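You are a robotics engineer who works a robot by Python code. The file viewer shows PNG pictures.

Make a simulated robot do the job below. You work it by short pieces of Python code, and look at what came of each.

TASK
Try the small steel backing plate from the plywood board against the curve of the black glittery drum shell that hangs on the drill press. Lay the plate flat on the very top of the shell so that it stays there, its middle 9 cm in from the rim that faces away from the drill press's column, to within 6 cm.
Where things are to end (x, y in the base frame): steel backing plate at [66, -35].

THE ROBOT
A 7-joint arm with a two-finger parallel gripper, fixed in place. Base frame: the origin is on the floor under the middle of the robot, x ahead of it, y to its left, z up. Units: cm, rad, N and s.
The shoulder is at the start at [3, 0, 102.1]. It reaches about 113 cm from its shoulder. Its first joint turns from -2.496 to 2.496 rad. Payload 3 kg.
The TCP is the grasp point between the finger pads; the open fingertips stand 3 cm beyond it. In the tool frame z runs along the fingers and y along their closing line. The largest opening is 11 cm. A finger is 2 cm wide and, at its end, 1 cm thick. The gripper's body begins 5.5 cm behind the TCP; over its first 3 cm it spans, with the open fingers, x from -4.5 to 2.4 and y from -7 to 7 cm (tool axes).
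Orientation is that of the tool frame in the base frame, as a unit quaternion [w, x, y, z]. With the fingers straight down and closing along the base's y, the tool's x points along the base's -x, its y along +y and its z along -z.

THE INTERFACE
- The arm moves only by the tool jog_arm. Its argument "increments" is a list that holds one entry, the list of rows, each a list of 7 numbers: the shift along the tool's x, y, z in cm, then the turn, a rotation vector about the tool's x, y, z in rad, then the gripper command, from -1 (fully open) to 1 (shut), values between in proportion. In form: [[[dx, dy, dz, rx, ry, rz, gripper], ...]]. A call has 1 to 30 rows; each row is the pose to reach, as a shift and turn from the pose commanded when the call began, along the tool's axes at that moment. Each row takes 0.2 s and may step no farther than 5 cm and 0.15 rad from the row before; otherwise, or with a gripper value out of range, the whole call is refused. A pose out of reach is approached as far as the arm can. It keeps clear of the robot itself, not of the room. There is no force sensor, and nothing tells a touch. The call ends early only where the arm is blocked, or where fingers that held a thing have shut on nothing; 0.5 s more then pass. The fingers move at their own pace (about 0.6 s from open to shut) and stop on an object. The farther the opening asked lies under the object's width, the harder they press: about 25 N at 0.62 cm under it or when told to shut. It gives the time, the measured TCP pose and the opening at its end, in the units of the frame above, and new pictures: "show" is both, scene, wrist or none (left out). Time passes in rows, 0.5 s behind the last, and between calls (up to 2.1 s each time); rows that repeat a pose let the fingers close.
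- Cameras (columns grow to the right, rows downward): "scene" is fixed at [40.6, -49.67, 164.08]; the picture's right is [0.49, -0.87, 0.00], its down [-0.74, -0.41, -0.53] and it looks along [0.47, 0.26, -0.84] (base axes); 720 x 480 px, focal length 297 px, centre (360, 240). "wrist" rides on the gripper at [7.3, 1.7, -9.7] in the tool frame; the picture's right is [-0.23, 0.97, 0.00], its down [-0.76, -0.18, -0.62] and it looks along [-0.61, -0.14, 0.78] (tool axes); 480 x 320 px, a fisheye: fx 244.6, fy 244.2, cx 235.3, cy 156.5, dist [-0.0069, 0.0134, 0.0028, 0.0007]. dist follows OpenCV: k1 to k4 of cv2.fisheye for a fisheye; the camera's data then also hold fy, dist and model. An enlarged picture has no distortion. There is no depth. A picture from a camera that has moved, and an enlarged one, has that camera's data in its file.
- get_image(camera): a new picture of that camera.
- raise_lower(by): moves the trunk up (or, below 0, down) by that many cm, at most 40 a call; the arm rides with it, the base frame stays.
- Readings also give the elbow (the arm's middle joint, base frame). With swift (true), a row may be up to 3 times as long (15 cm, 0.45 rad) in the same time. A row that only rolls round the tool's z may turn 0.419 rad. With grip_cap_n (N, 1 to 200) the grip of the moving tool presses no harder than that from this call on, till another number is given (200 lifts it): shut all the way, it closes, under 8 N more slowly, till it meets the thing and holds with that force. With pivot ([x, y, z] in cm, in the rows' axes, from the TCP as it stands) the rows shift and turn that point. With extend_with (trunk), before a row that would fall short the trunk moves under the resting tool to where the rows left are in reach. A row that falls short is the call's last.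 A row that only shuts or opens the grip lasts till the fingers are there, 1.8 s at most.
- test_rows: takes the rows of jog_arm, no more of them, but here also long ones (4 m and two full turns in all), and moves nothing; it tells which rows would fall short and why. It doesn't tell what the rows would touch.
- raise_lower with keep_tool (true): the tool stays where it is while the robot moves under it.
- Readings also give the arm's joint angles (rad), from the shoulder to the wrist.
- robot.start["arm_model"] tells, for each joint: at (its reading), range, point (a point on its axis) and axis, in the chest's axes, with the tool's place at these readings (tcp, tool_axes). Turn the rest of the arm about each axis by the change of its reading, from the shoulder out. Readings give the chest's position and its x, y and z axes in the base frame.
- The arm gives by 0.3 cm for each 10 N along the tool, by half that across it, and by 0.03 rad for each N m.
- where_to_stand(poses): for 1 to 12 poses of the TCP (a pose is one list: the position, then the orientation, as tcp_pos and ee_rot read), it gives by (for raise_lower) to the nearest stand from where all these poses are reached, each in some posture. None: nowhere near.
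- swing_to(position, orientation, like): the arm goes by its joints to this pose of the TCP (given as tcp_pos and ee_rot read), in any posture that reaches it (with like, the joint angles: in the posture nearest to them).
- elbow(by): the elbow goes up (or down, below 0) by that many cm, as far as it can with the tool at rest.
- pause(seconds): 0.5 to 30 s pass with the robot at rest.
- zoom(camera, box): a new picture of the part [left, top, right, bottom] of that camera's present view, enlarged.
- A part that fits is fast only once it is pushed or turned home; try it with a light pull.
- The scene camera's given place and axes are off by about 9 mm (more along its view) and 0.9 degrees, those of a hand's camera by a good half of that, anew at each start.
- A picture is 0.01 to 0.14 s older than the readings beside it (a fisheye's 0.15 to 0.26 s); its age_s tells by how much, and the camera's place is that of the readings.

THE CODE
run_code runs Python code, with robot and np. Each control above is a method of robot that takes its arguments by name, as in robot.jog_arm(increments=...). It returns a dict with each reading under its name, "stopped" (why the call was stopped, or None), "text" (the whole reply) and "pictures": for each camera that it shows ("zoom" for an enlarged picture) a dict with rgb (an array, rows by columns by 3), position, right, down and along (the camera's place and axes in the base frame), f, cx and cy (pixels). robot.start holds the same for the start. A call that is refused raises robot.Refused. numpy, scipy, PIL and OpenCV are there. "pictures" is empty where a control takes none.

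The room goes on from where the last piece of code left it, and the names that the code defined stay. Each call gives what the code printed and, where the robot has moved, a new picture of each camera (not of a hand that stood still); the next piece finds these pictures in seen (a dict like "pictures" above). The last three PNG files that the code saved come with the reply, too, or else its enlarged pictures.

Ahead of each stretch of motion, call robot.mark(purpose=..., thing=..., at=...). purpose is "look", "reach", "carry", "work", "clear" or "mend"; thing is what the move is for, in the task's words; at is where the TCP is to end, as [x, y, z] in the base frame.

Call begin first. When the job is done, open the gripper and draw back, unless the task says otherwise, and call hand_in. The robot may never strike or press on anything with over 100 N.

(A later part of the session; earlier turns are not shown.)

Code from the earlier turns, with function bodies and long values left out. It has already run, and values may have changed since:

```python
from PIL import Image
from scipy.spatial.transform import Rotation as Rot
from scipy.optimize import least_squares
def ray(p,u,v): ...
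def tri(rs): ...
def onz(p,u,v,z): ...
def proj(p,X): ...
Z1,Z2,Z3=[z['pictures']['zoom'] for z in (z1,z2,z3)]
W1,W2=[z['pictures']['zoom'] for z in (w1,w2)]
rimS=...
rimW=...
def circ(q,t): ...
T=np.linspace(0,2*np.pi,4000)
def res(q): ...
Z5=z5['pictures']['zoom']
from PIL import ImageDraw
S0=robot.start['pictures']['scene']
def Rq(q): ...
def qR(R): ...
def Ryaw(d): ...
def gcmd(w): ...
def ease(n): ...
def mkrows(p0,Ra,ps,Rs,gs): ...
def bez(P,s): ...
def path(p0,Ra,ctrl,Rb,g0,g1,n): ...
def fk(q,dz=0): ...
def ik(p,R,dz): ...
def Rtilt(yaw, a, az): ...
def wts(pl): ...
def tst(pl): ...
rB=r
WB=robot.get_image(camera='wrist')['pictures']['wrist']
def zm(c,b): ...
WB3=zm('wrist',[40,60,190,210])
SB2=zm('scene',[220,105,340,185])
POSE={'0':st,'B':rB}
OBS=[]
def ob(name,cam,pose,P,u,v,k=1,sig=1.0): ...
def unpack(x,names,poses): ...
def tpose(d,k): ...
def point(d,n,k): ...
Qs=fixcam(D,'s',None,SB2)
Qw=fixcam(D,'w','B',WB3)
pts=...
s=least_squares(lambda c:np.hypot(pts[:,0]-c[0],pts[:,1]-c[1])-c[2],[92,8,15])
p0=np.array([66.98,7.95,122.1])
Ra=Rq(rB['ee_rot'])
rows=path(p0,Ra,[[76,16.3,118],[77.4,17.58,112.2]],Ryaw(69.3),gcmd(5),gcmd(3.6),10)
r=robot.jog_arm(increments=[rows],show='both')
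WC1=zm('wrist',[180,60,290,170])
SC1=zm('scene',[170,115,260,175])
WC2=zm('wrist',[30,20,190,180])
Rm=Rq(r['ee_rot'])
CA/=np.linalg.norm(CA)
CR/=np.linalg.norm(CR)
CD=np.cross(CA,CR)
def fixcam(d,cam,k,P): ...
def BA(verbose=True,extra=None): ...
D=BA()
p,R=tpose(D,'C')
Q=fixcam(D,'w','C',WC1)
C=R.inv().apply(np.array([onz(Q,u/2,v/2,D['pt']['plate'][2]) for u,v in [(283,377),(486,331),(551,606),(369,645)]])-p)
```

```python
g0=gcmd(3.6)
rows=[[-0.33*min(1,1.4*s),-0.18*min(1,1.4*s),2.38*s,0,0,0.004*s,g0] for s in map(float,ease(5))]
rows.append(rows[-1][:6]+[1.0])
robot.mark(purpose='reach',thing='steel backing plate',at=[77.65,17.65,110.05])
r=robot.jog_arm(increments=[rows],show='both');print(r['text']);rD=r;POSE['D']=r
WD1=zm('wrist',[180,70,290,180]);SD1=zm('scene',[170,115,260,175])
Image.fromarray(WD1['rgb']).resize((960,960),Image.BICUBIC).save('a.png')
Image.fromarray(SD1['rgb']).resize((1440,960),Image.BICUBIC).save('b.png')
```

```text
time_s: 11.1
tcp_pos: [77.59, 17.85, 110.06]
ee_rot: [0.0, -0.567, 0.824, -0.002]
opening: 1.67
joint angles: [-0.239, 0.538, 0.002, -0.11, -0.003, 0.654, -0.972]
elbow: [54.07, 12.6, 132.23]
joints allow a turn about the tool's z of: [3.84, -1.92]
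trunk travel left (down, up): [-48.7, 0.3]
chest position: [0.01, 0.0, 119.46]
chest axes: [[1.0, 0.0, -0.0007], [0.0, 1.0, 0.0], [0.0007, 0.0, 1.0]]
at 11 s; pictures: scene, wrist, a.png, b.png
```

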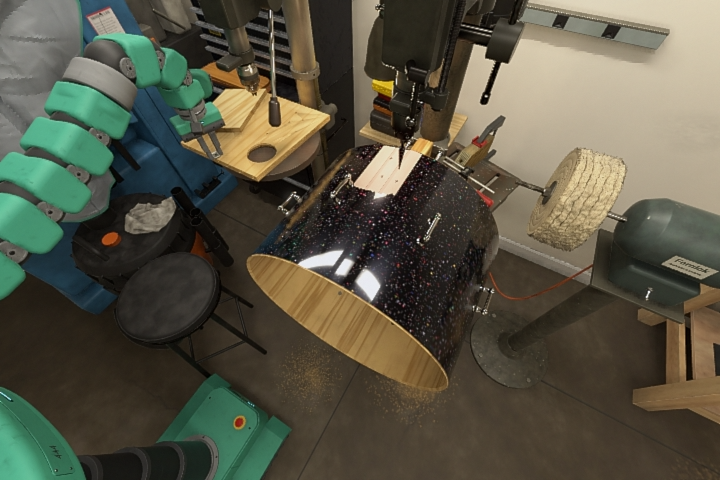

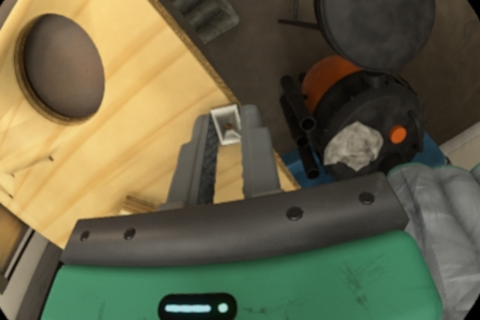

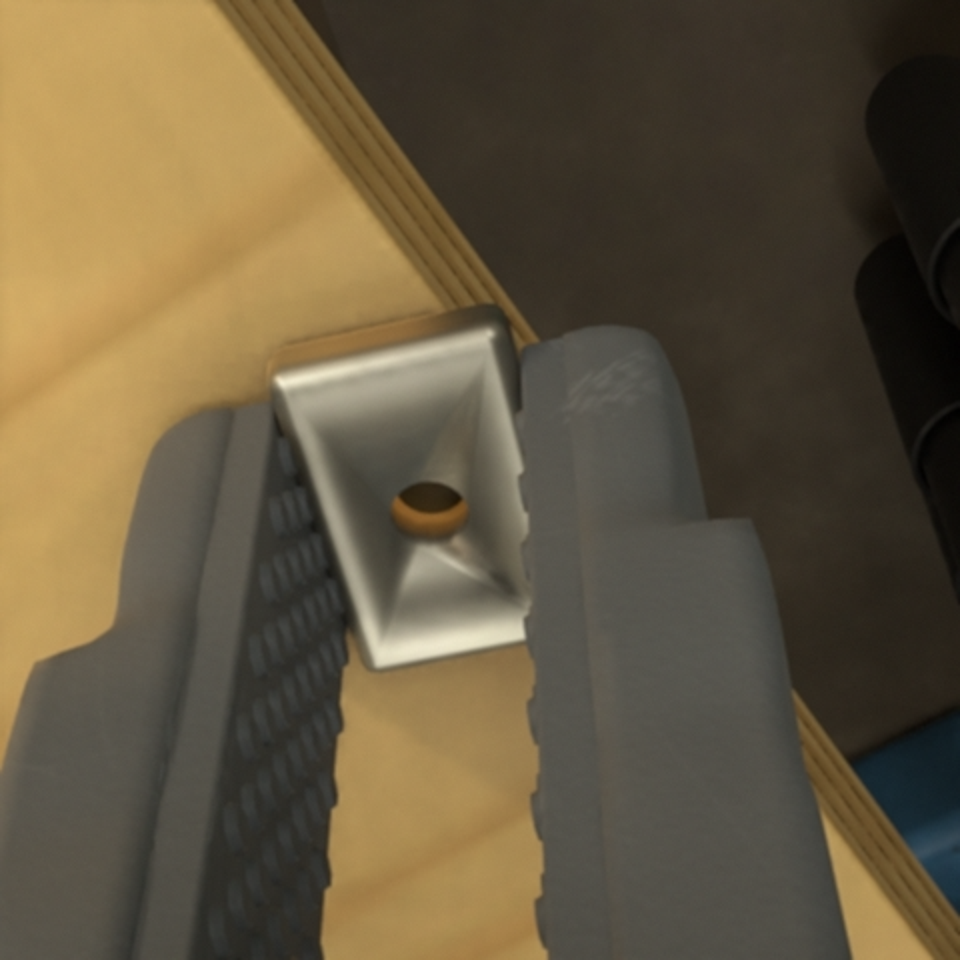

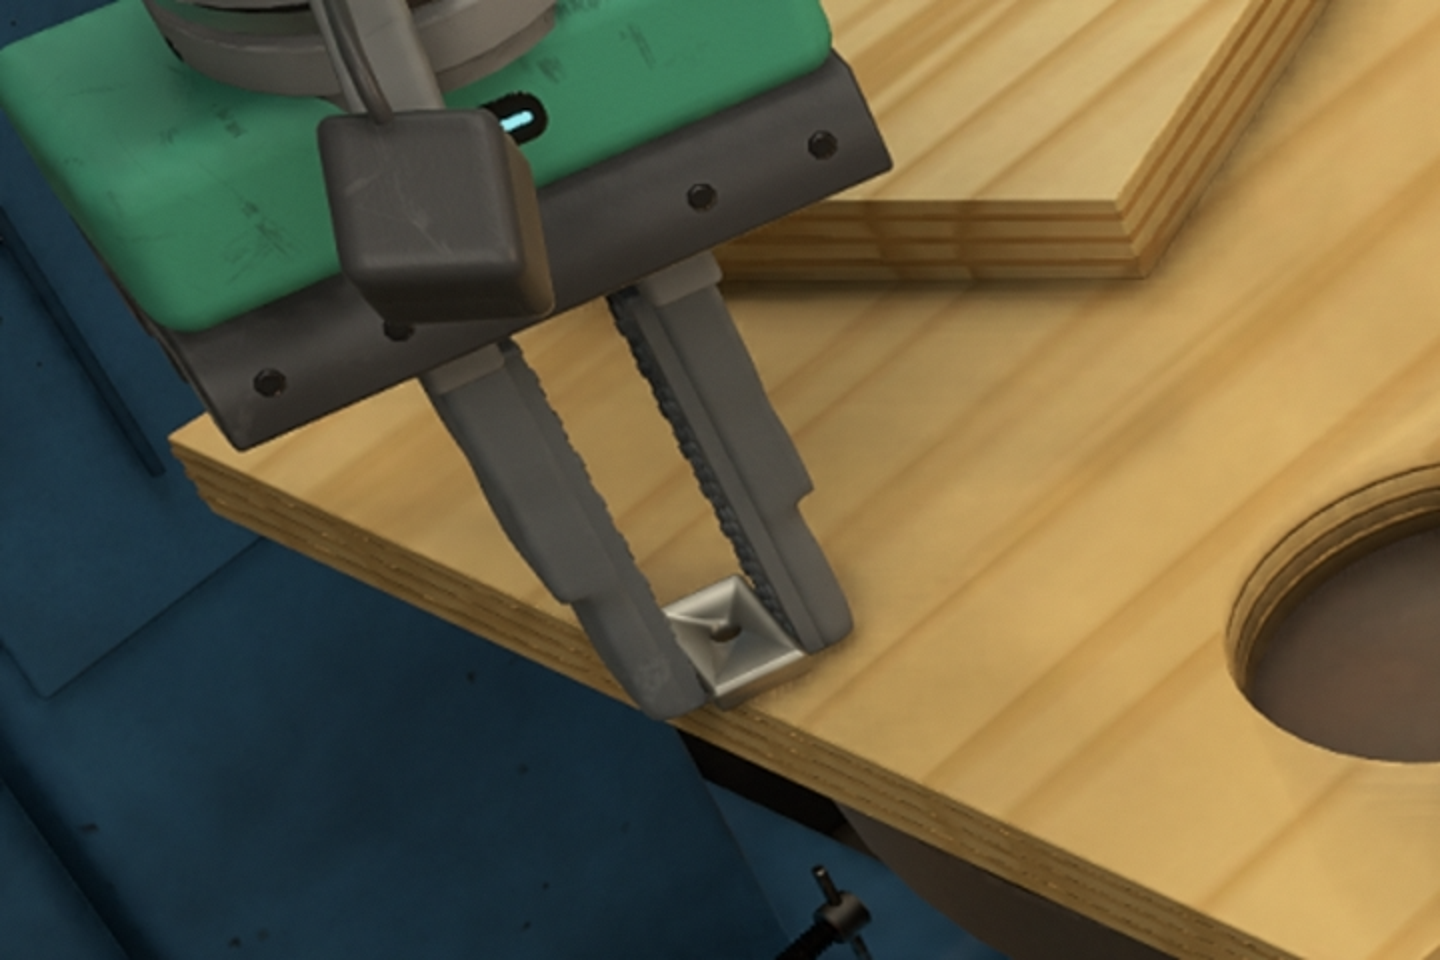

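```python
from scipy.ndimage import map_coordinates,gaussian_filter
SR=zm('scene',[240,245,465,395])
def rimpts(P,Q,q,tr,half=9):
    # outer edge of the light wood rim, along the normals of the projected circle
    im=P['rgb'].astype(float);m=gaussian_filter(im[...,0]-im[...,2],0.6)
    uv=proj(Q,circ(q,tr));uv2=proj(Q,circ(q,tr+1e-3));c=proj(Q,circ(q,T)).mean(0);out=[]
    for a,b in zip(uv,uv2):
        t=(b-a)/np.linalg.norm(b-a);n=np.array([t[1],-t[0]]);n*=np.sign(n@(a-c))
        s=np.arange(-half,half,.1);pp=a+np.outer(s,n)
        if pp.min()<1 or pp[:,0].max()>im.shape[1]-2 or pp[:,1].max()>im.shape[0]-2: continue
        v=map_coordinates(m,[pp[:,1]-.5,pp[:,0]-.5],order=3);gr=np.gradient(v);i=np.argmin(gr)
        if gr[i]<-1.5 and v[-15:].mean()<40: out.append(pp[i])
    return np.array(out)
def fitrim(sets,q0):
    def f(q):
        out=[]
        for Q,pts in sets:
            uv=proj(Q,circ(q,T));tg=np.gradient(uv,axis=0);tg/=np.linalg.norm(tg,axis=1)[:,None]
            i=np.argmin(((uv[None]-pts[:,None])**2).sum(2),1);d=pts-uv[i];out.append(d[:,0]*tg[i,1]-d[:,1]*tg[i,0])
        return np.concatenate(out)
    s=least_squares(f,q0,loss='soft_l1',f_scale=.5,x_scale='jac');return s.x,np.median(np.abs(s.fun))
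Qs=fixcam(D,'s',None,SR);Qw=fixcam(D,'w','0',W2)
q,_=fitrim([(fixcam(D,'s',None,Z3),np.array(rimS,float)),(Qw,np.array(rimW,float))],[57,-35,92,28,0]);print(q,_)
tr=np.linspace(0,2*np.pi,150)
ps=rimpts(SR,Qs,q,tr,12);pw=rimpts(W2,Qw,q,tr,7)
q,_=fitrim([(Qs,ps),(Qw,pw)],q);print(q,_,len(ps),len(pw),'top',q[2]+q[3])
q6,_=fitrim([(Qs,ps),(Qw,pw)],list(q)+[0]);print(q6,_,'top',q6[2]+q6[3])
im=Image.fromarray(SR['rgb']).resize((1440,960),Image.BICUBIC);dr=ImageDraw.Draw(im)
for u,v in proj(Qs,circ(q,tr))*2: dr.ellipse([u-2,v-2,u+2,v+2],fill='red')
im.save('a.png')
p0=np.array(rD['tcp_pos']);Ra=Rq(rD['ee_rot'])
ctrl=[[77.3,17.8,119],[66,16,126],[66,-8,131],[65.5,-30,129],[66,-35,124.5]]
rows=path(p0,Ra,ctrl,Ryaw(75),1,1,24)
print(np.array([bez([p0]+ctrl,s) for s in ease(24)]).round(1).tolist())
print(np.linalg.norm(np.diff(np.array(rows)[:,:3],axis=0),axis=1).max(),robot.test_rows(increments=[rows])['text'])
```

```text
[ 56.789 -34.382  91.065  27.517  -0.007] 0.7933564311228074
[ 56.77  -34.89   90.908  27.908  -0.003] 0.6534968700877871 97 85 top 118.81623623718038
[ 56.796 -34.568  91.013  27.444  -0.001  -0.006] 0.17641176742897702 top 118.45686203920972
[[77.6, 17.8, 110.3], [77.5, 17.8, 110.9], [77.3, 17.8, 111.9], [77.0, 17.7, 113.3], [76.3, 17.3, 114.8], [75.4, 16.7, 116.6], [74.3, 15.7, 118.4], [73.0, 14.0, 120.2], [71.6, 11.6, 122.0], [70.3, 8.5, 123.7], [69.1, 4.6, 125.2], [68.0, 0.1, 126.4], [67.2, -4.9, 127.3], [66.7, -10.0, 127.9], [66.3, -15.1, 128.1], [66.0, -19.9, 128.1], [65.9, -24.0, 127.8], [65.8, -27.5, 127.3], [65.8, -30.3, 126.7], [65.9, -32.3, 126.0], [65.9, -33.6, 125.4], [66.0, -34.4, 124.9], [66.0, -34.9, 124.6], [66.0, -35.0, 124.5]]
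5.212142246186025 every row is in reach
at 11 s; pictures: scene, wrist, a.png
```

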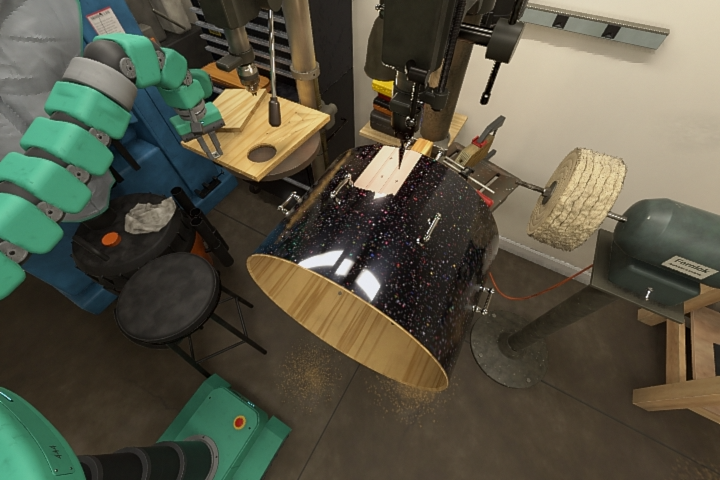

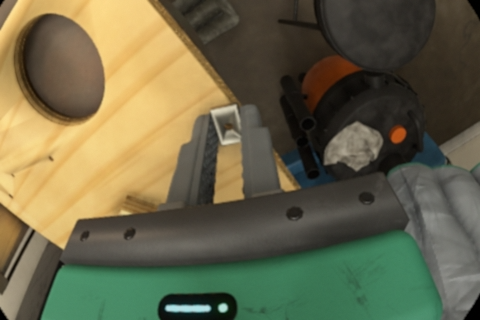

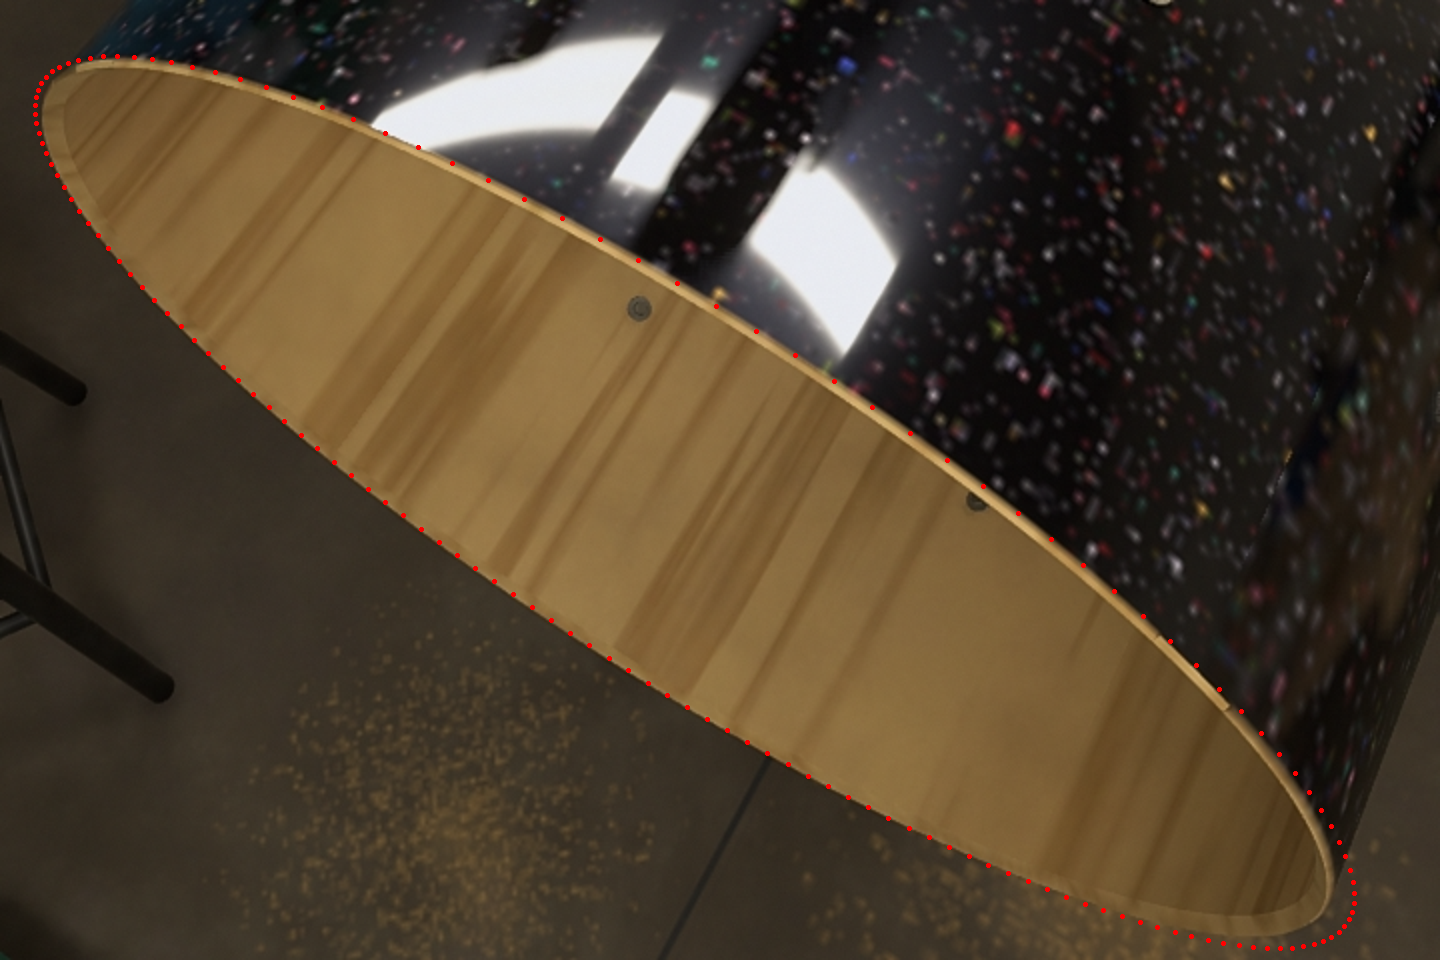

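```python
ctrl=[[77.3,17.8,119],[66,16,126],[66,-8,130],[65.5,-31,128.5],[65.9,-34.65,124.2]]
rows=path(p0,Ra,ctrl,Ryaw(70),1,1,26)
robot.mark(purpose='carry',thing='steel backing plate',at=[65.9,-34.65,124.2])
r=robot.jog_arm(increments=[rows],show='both');print(r['text']);rE=r;POSE['E']=r
WE1=zm('wrist',[180,70,290,180]);WE2=zm('wrist',[125,5,325,205])
c=proj(fixcam(D,'s',None,S0),[65.9,-34.65,119])[0];print(c)
SE1=zm('scene',[int(c[0])-60,int(c[1])-40,int(c[0])+60,int(c[1])+40])
Image.fromarray(WE1['rgb']).resize((960,960),Image.BICUBIC).save('a.png')
Image.fromarray(SE1['rgb']).resize((1440,960),Image.BICUBIC).save('b.png')
Image.fromarray(WE2['rgb']).resize((960,960),Image.BICUBIC).save('c.png')
```

```text
time_s: 16.5
tcp_pos: [66.12, -34.71, 124.23]
ee_rot: [0.001, -0.574, 0.819, -0.003]
opening: 1.67
joint angles: [0.365, 0.398, 0.087, 0.002, -0.066, 0.644, -1.773]
elbow: [45.74, -21.84, 146.85]
joints allow a turn about the tool's z of: [4.712, -1.396]
trunk travel left (down, up): [-48.7, 0.3]
chest position: [0.18, 0.07, 119.2]
chest axes: [[1.0, 0.0, -0.0007], [0.0, 1.0, 0.0], [0.0007, 0.0, 1.0]]
[355.429 238.862]
at 17 s; pictures: scene, wrist, a.png, b.png, c.png
```

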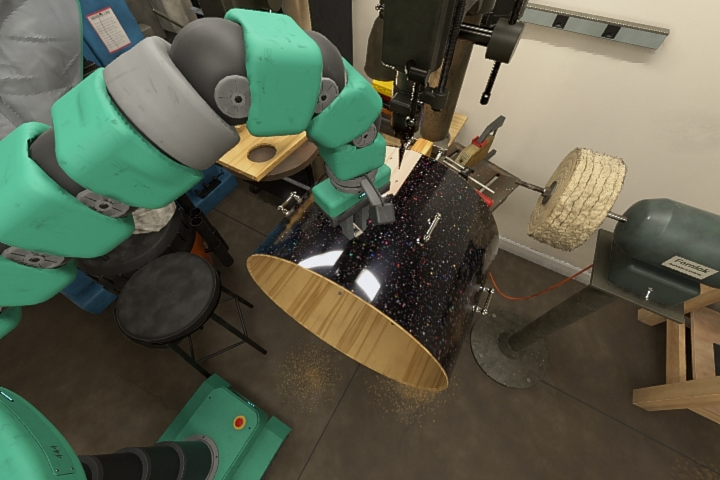

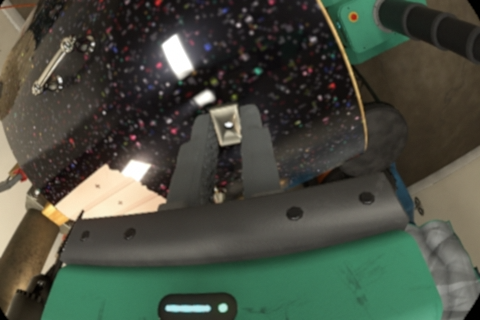

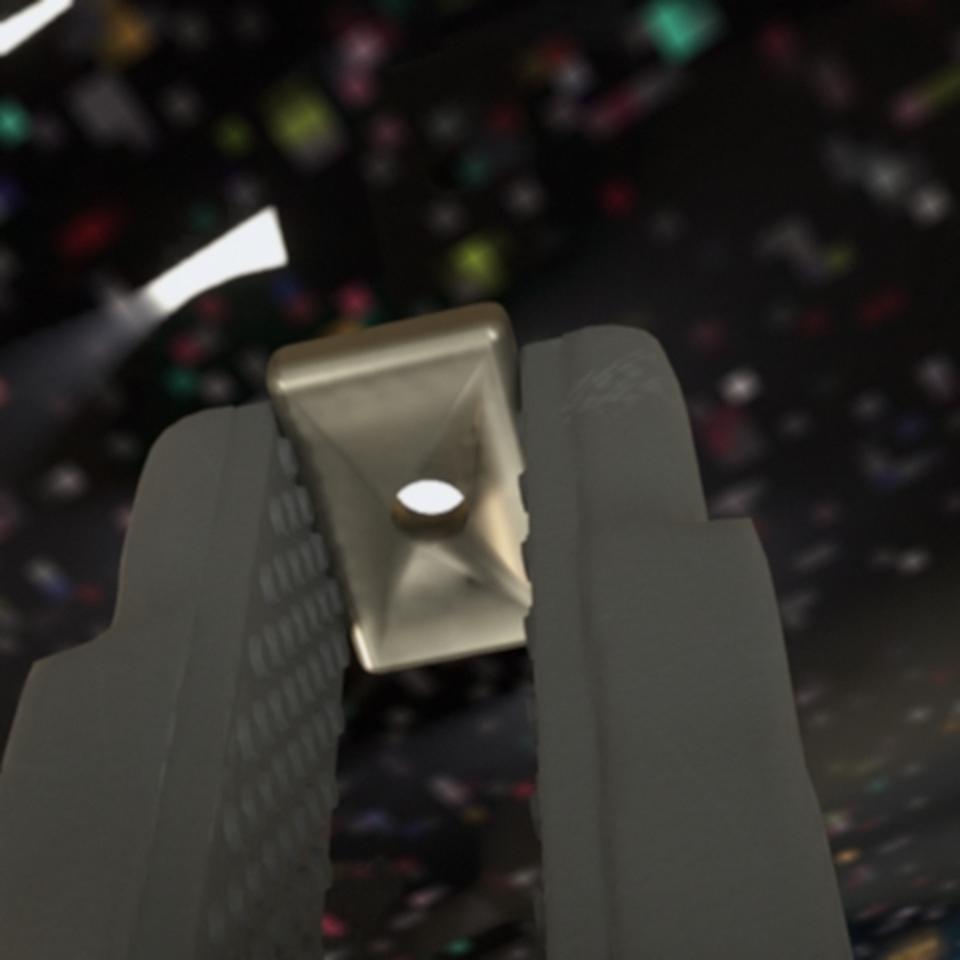

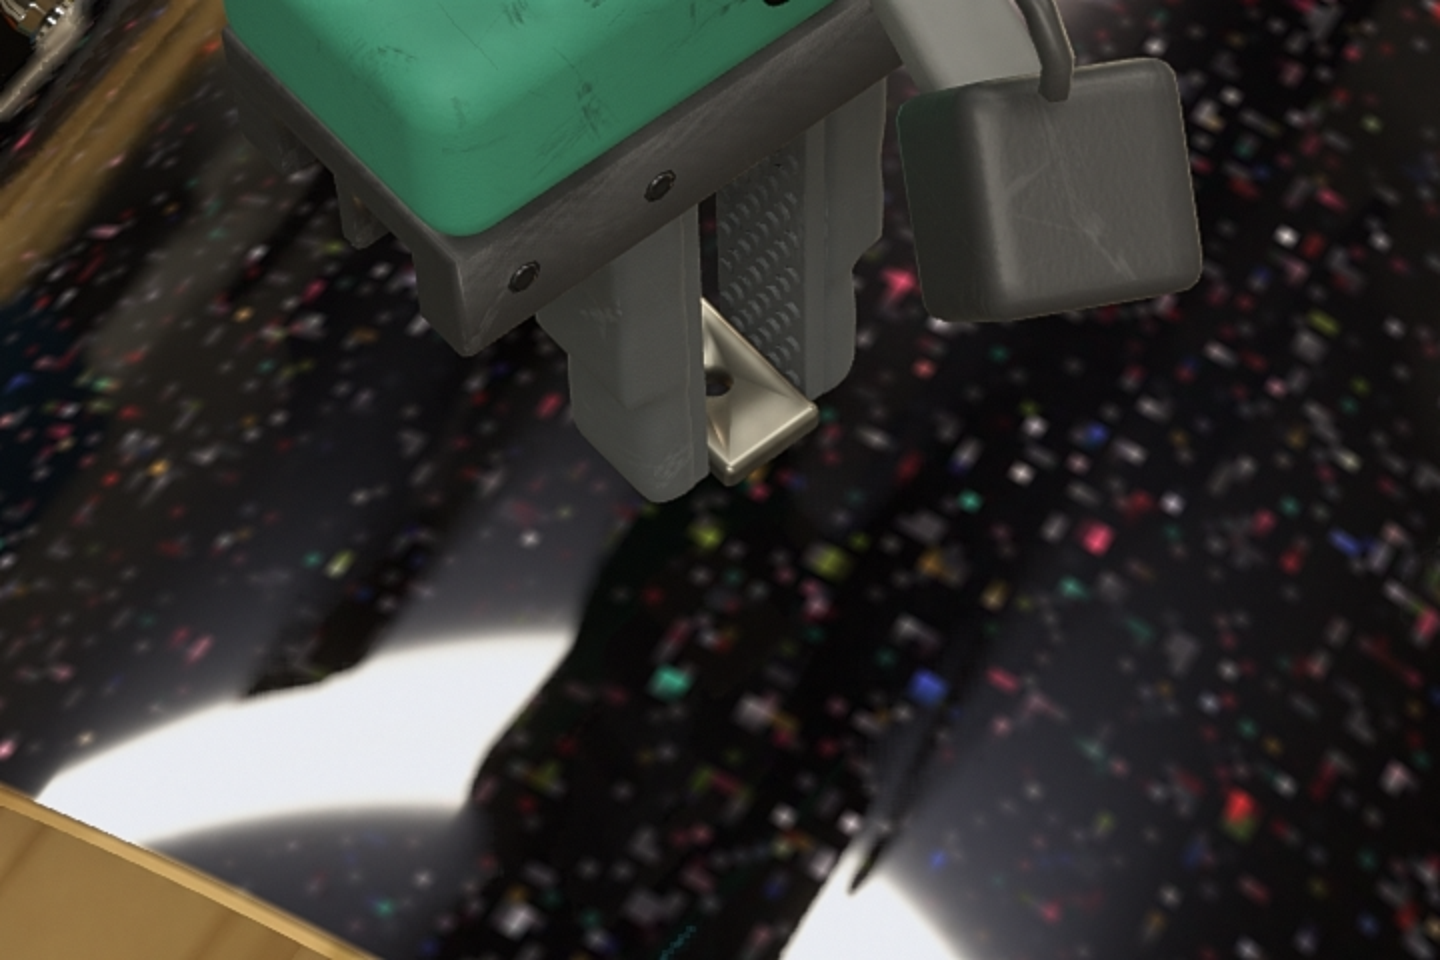

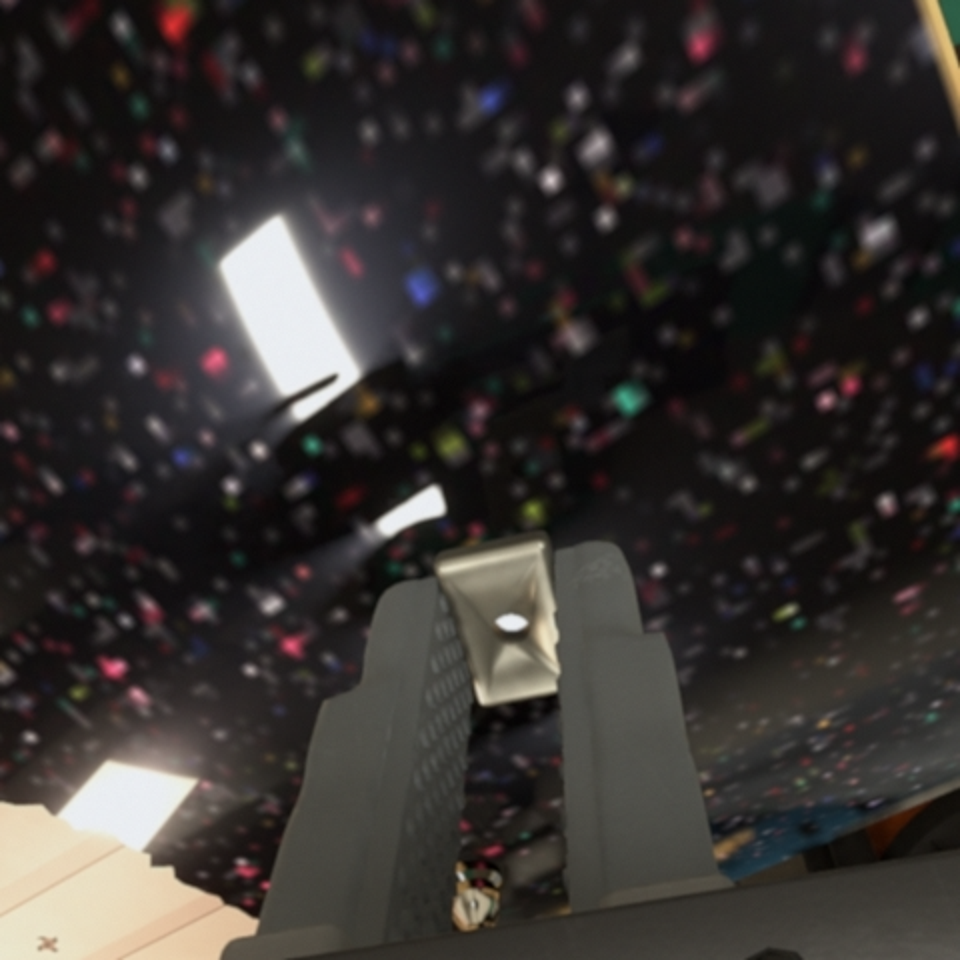

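```python
G=[((669,681),(629,400)),((928,686),(421,287)),((1097,538),(214,361)),((969,500),(312,445)),((826,560),(450,443)),((706,535),(532,510)),((1240,805),(176,23)),((1095,433),(181,457)),((1021,470),(259,450)),((529,539),(659,570)),((901,282),(292,645)),((938,860),(490,98)),((340,563),(786,611)),((517,916),(877,234)),((851,823),(551,180))]
for i,(a,b) in enumerate(G): ob('g%02d'%i,'s',None,SE1,*a,2,1);ob('g%02d'%i,'w','E',WE2,*b,2,1)
ob('held','s',None,SE1,716,381,2,1);ob('held','w','E',WE1,430,507,2,1)
ob('B+a','s','E',SE1,659,186,2,.7);ob('B+b','s','E',SE1,524,277,2,.7)
ob('T+n','s','E',SE1,708,474,2,2)
for n,a in (('B-b',(822,144)),('B-a',(702,196)),('B+b',(269,382))): ob(n,'s','D',SD1,*a,2,.7)
D=BA()
gp=np.array([D['pt']['g%02d'%i] for i in range(len(G))])
def surf(c,x,y): return c[1]+c[2]*(x-66)-27.7+np.sqrt(27.7**2-(y-c[0])**2)
s=least_squares(lambda c:surf(c,gp[:,0],gp[:,1])-gp[:,2],[-35,118.5,0]);cs=s.x;print('crest',cs,s.fun)
p,R=tpose(D,'E');print('tcp',p,'held in tool',R.inv().apply(D['pt']['held']-p),R.as_matrix()[:,2])
Qs=fixcam(D,'s',None,SR);Qw=fixcam(D,'w','0',W2)
print(fitrim([(Qs,rimpts(SR,Qs,q6,tr,9)),(Qw,rimpts(W2,Qw,q6,tr,6))],q6))
```

```text
chi2 45.168263118634485 dof 95
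sp [ 0.039 -0.765  0.418] [0.15  0.133 0.221]
sr [ 0.008 -0.008  0.006] [0.002 0.002 0.002]
wp [ 0.328  0.474 -0.641] [0.05  0.016 0.067]
wr [-0.006  0.001  0.002] [0.001 0.003 0.001]
bolt [ 2.314 -6.407  2.525  4.602] [0.043 0.06  0.009 0.014]
tip [0.967 0.097 3.01 ] [0.019 0.013 0.04 ]
zb 106.91288663097434 0.090745757491053
pose 0 [ 0.011  0.     0.003  0.    -0.    -0.001]
pose B [ 0.029 -0.008  0.076 -0.005  0.003  0.   ]
pose C [-0.062  0.031 -0.027  0.001 -0.001 -0.001]
pose D [ 0.021 -0.055 -0.044  0.001  0.001 -0.001]
pose E [ 0.     0.042 -0.013  0.003 -0.001  0.001]
b_c1 [ 76.685  31.131 106.911] [0.088 0.132 0.096]
b_c2 [ 76.756   2.286 106.898] [0.067 0.069 0.092]
b_h1 [ 92.306  11.325 106.914] [0.089 0.078 0.091]
b_h2 [100.017   8.924 106.914] [0.109 0.086 0.093]
b_h3 [105.007   9.905 106.914] [0.124 0.094 0.095]
b_h4 [103.008   5.897 106.913] [0.119 0.091 0.094]
b_h5 [ 97.518   4.415 106.925] [0.104 0.083 0.093]
g00 [ 63.154 -35.561 118.   ] [0.087 0.094 0.184]
g01 [ 65.103 -38.946 117.803] [0.099 0.092 0.206]
g02 [ 68.845 -39.936 117.615] [0.157 0.097 0.283]
g03 [ 68.294 -37.954 117.937] [0.175 0.11  0.325]
g04 [ 66.182 -36.613 118.027] [0.121 0.103 0.243]
g05 [ 65.686 -34.746 117.977] [0.113 0.106 0.226]
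g06 [ 66.244 -43.742 116.536] [0.098 0.101 0.183]
g07 [ 70.49  -39.059 117.784] [0.241 0.112 0.4  ]
g08 [ 69.063 -38.445 118.138] [0.202 0.112 0.36 ]
g09 [ 64.306 -32.357 117.931] [0.096 0.105 0.195]
g10 [ 71.307 -35.097 118.201] [0.538 0.298 0.832]
g11 [ 62.725 -40.406 117.5  ] [0.083 0.092 0.172]
g12 [ 62.638 -29.922 117.619] [0.085 0.105 0.181]
g13 [ 58.655 -35.685 118.08 ] [0.074 0.089 0.154]
g14 [ 62.521 -39.048 117.735] [0.082 0.09  0.173]
held [ 66.077 -34.749 121.707] [0.097 0.103 0.172]
plate [ 77.65   17.694 107.475] [0.065 0.08  0.105]
u_c1 [ 81.866  32.363 108.158] [0.248 0.378 0.288]
[]
crest [-34.802 118.1     0.013] [ 0.052 -0.026  0.042  0.013  0.016  0.118  0.084  0.046 -0.238  0.038
 -0.032 -0.016  0.003 -0.091 -0.009]
tcp [ 66.12  -34.668 124.217] held in tool [0.095 0.027 2.509] [ 0.006 -0.    -1.   ]
(array([ 56.797, -34.833,  90.7  ,  27.685,  -0.001,  -0.007]), np.float64(0.34080785113059264))
at 17 s; pictures: none, as the robot has not moved
```

```python
Qw=fixcam(D,'w','0',W2);uv=proj(Qw,gp)
box=(180,290,340,400);k=8
im=Image.fromarray(W2['rgb']).crop(box).resize((160*k,110*k),Image.BICUBIC);dr=ImageDraw.Draw(im)
for i,(u,v) in enumerate((uv-box[:2])*k): dr.ellipse([u-28,v-28,u+28,v+28],outline='yellow');dr.text((u+28,v),str(i),fill='yellow')
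print(((uv-box[:2])*k).round())
im.save('a.png')
WE3=zm('wrist',[70,150,160,240]);Image.fromarray(WE3['rgb']).resize((960,960),Image.BICUBIC).save('b.png')
Image.fromarray(Z3['rgb']).crop((330,50,450,150)).resize((960,800),Image.BICUBIC).save('c.png')
```

```text
[[327. 369.]
 [182. 486.]
 [226. 643.]
 [317. 616.]
 [341. 518.]
 [438. 475.]
 [-32. 529.]
 [311. 705.]
 [306. 660.]
 [550. 384.]
 [540. 718.]
 [ 35. 382.]
 [666. 263.]
 [193. 148.]
 [105. 367.]]
at 17 s; pictures: a.png, b.png, c.png
```

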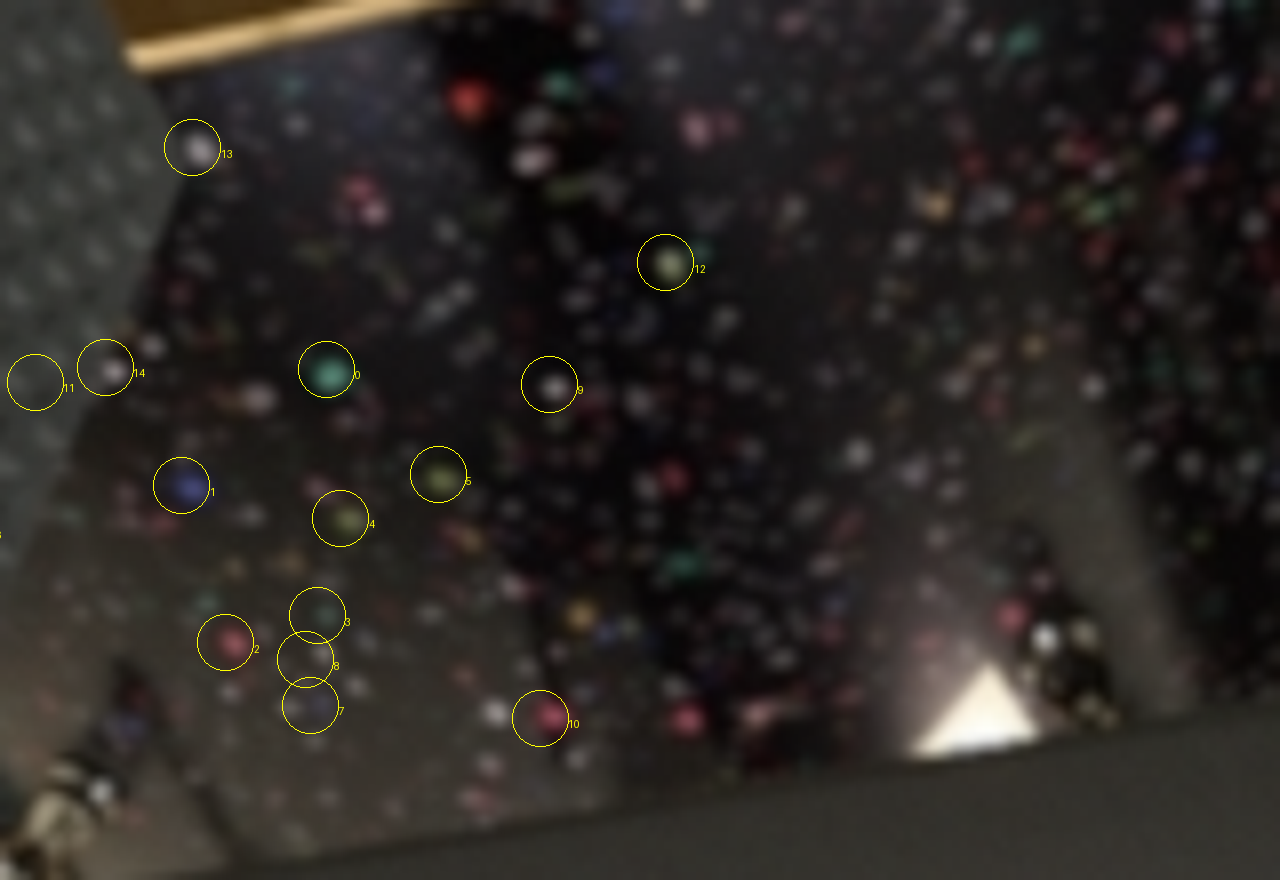

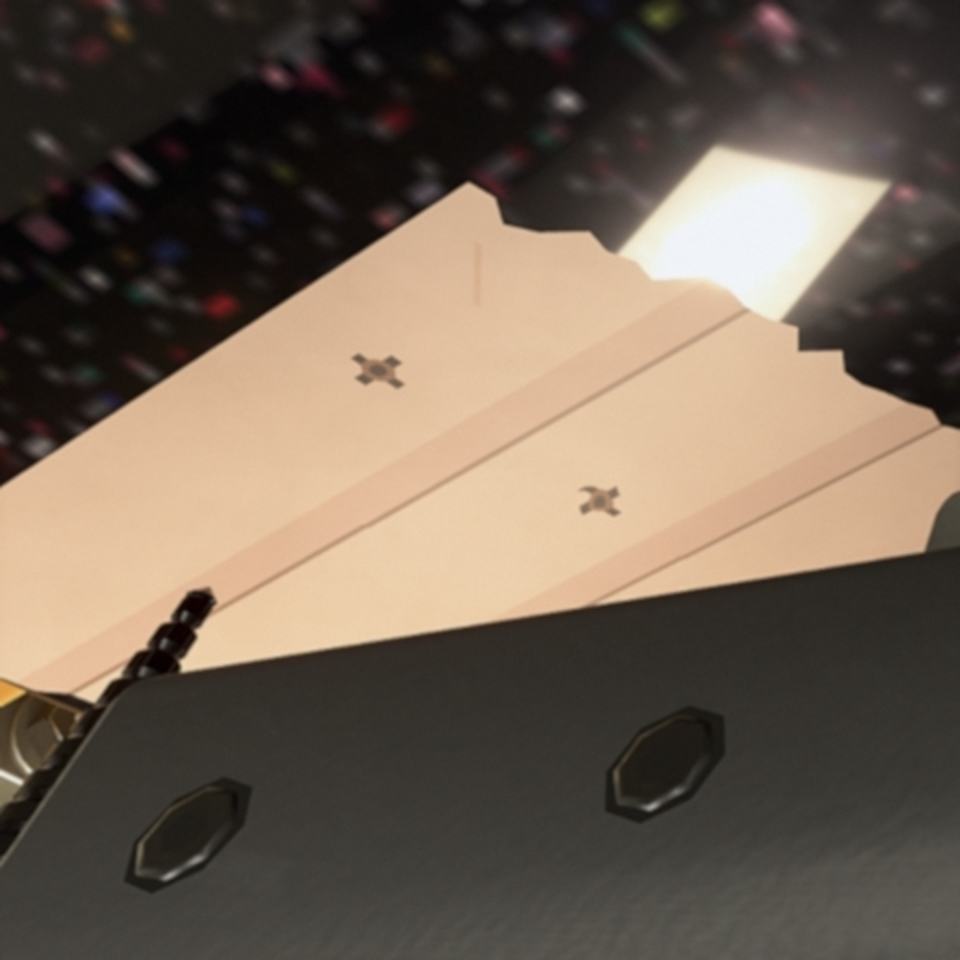

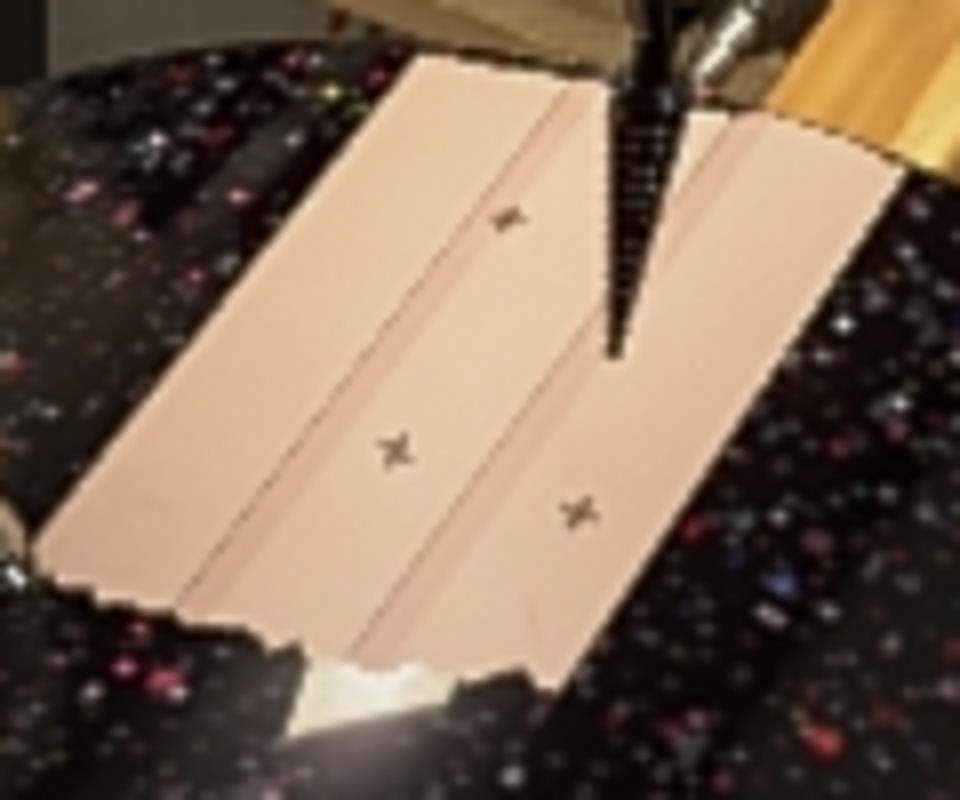

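```python
for i,(u,v) in {0:(330,374),1:(192,487),2:(234,643),4:(349,519),5:(441,479),9:(555,387),10:(552,716),12:(670,263),13:(200,149),14:(114,370)}.items(): ob('g%02d'%i,'w','0',W2,u/8+180,v/8+290,1,.4)
ob('x1','s',None,Z3,330+580/8,50+513/8,1,.4);ob('x1','w','E',WE3,378,370,2,.7)
ob('x2','s',None,Z3,330+396/8,50+451/8,1,.4);ob('x2','w','E',WE3,599,501,2,.7)
D=BA()
gp=np.array([D['pt']['g%02d'%i] for i in range(len(G))]+[D['pt']['x1'],D['pt']['x2']])
s=least_squares(lambda c:surf(c,gp[:,0],gp[:,1])-gp[:,2],[-35,118.5,0]);cs=s.x;print('crest',cs,s.fun)
p,R=tpose(D,'E');print('tcp',p,'held in tool',R.inv().apply(D['pt']['held']-p),R.as_matrix()[:,2])
pD,_=tpose(D,'D');print('plate bottom under tcp',pD[2]-D['zb'],'gap',p[2]-(pD[2]-D['zb'])-cs[1])
Qs=fixcam(D,'s',None,SR);Qw=fixcam(D,'w','0',W2)
print(fitrim([(Qs,rimpts(SR,Qs,q6,tr,9)),(Qw,rimpts(W2,Qw,q6,tr,6))],q6))
```

```text
chi2 48.302949860505635 dof 117
sp [ 0.071 -0.721  0.409] [0.128 0.117 0.196]
sr [ 0.007 -0.007  0.006] [0.002 0.001 0.001]
wp [ 0.318  0.474 -0.636] [0.046 0.015 0.065]
wr [-0.006  0.001  0.002] [0.001 0.002 0.001]
bolt [ 2.309 -6.402  2.524  4.6  ] [0.04  0.06  0.008 0.013]
tip [0.966 0.096 3.01 ] [0.019 0.013 0.04 ]
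zb 106.92008683462821 0.09011114792545212
pose 0 [-0.021 -0.013  0.028  0.    -0.    -0.001]
pose B [ 0.035 -0.011  0.072 -0.005  0.003  0.   ]
pose C [-0.063  0.02  -0.03   0.001 -0.001 -0.001]
pose D [ 0.023 -0.06  -0.05   0.001  0.001 -0.   ]
pose E [ 0.026  0.073 -0.025  0.003 -0.001  0.001]
b_c1 [ 76.674  31.092 106.918] [0.085 0.125 0.095]
b_c2 [ 76.755   2.281 106.905] [0.066 0.068 0.091]
b_h1 [ 92.29   11.312 106.921] [0.087 0.076 0.091]
b_h2 [ 99.995   8.913 106.922] [0.104 0.083 0.092]
b_h3 [104.981   9.892 106.922] [0.118 0.09  0.094]
b_h4 [102.985   5.889 106.92 ] [0.114 0.088 0.094]
b_h5 [ 97.501   4.408 106.933] [0.101 0.081 0.092]
g00 [ 63.168 -35.548 118.037] [0.071 0.071 0.121]
g01 [ 65.161 -38.899 117.717] [0.079 0.077 0.131]
g02 [ 68.905 -39.895 117.538] [0.095 0.081 0.142]
g03 [ 68.328 -37.92  117.91 ] [0.167 0.1   0.305]
g04 [ 66.232 -36.567 117.962] [0.081 0.073 0.129]
g05 [ 65.689 -34.738 118.023] [0.078 0.071 0.124]
g06 [ 66.274 -43.711 116.517] [0.09  0.093 0.158]
g07 [ 70.522 -39.026 117.763] [0.227 0.101 0.368]
g08 [ 69.097 -38.411 118.111] [0.192 0.101 0.336]
g09 [ 64.333 -32.33  117.922] [0.072 0.068 0.119]
g10 [ 71.436 -35.01  118.023] [0.099 0.073 0.132]
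g11 [ 62.756 -40.374 117.478] [0.075 0.082 0.149]
g12 [ 62.662 -29.892 117.594] [0.068 0.065 0.116]
g13 [ 58.685 -35.647 118.043] [0.065 0.071 0.115]
g14 [ 62.56  -39.009 117.691] [0.072 0.077 0.125]
held [ 66.109 -34.713 121.685] [0.087 0.091 0.159]
plate [ 77.65   17.681 107.473] [0.065 0.079 0.104]
u_c1 [ 81.83   32.283 108.193] [0.243 0.368 0.286]
x1 [ 83.556 -34.833 118.066] [0.301 0.114 0.257]
x2 [ 83.37  -31.515 118.01 ] [0.303 0.143 0.265]
[]
crest [-34.768 118.058   0.005] [-0.004  0.028  0.056 -0.02   0.039  0.034  0.059 -0.012 -0.278  0.021
  0.061 -0.009  0.016 -0.034  0.024  0.078 -0.058]
tcp [ 66.146 -34.637 124.205] held in tool [0.089 0.025 2.52 ] [ 0.006 -0.    -1.   ]
plate bottom under tcp 3.089954666228479 gap 3.056706888756352
(array([ 56.838, -34.795,  90.61 ,  27.685,  -0.   ,  -0.007]), np.float64(0.2811247703250393))
at 17 s; pictures: none, as the robot has not moved
```

```python
dw=np.array([65.9,-34.77,0])-D['pt']['held'];dw[2]=-3.03
dt=R.inv().apply(dw);print(dt)
rows=[[float(dt[0]*min(1,1.3*s)),float(dt[1]*min(1,1.3*s)),float(dt[2]*s),0,0,0,1] for s in ease(7)]
robot.mark(purpose='carry',thing='steel backing plate',at=[65.9,-34.75,121.2])
r=robot.jog_arm(increments=[rows],show='both');print(r['text']);rF=r;POSE['F']=r
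WF1=zm('wrist',[180,70,290,180]);WF2=zm('wrist',[125,5,325,205]);SF1=zm('scene',[295,198,415,278])
Image.fromarray(WF1['rgb']).resize((960,960),Image.BICUBIC).save('a.png')
Image.fromarray(SF1['rgb']).resize((1440,960),Image.BICUBIC).save('b.png')
Image.fromarray(WF2['rgb']).resize((960,960),Image.BICUBIC).save('c.png')
print((proj(fixcam(D,'w','F',WF2),gp)*2).round())
```

```text
[0.13  0.195 3.029]
time_s: 18.2
tcp_pos: [66.01, -34.64, 121.03]
ee_rot: [0.001, -0.574, 0.819, -0.003]
opening: 1.67
joint angles: [0.361, 0.384, 0.093, 0.049, -0.073, 0.593, -1.77]
elbow: [45.13, -22.28, 146.44]
joints allow a turn about the tool's z of: [4.887, -1.396]
trunk travel left (down, up): [-48.7, 0.3]
chest position: [0.18, 0.07, 119.2]
chest axes: [[1.0, 0.0, -0.0007], [0.0, 1.0, 0.0], [0.0007, 0.0, 1.0]]
[[ 638.  479.]
 [ 391.  351.]
 [ 151.  434.]
 [ 268.  529.]
 [ 430.  529.]
 [ 526.  602.]
 [  93.   40.]
 [ 117.  541.]
 [ 205.  535.]
 [ 671.  665.]
 [ 251.  745.]
 [ 471.  130.]
 [ 816.  707.]
 [ 936.  292.]
 [ 545.  227.]
 [-141.  984.]
 [  -9. 1051.]]
at 18 s; pictures: scene, wrist, a.png, b.png, c.png
```

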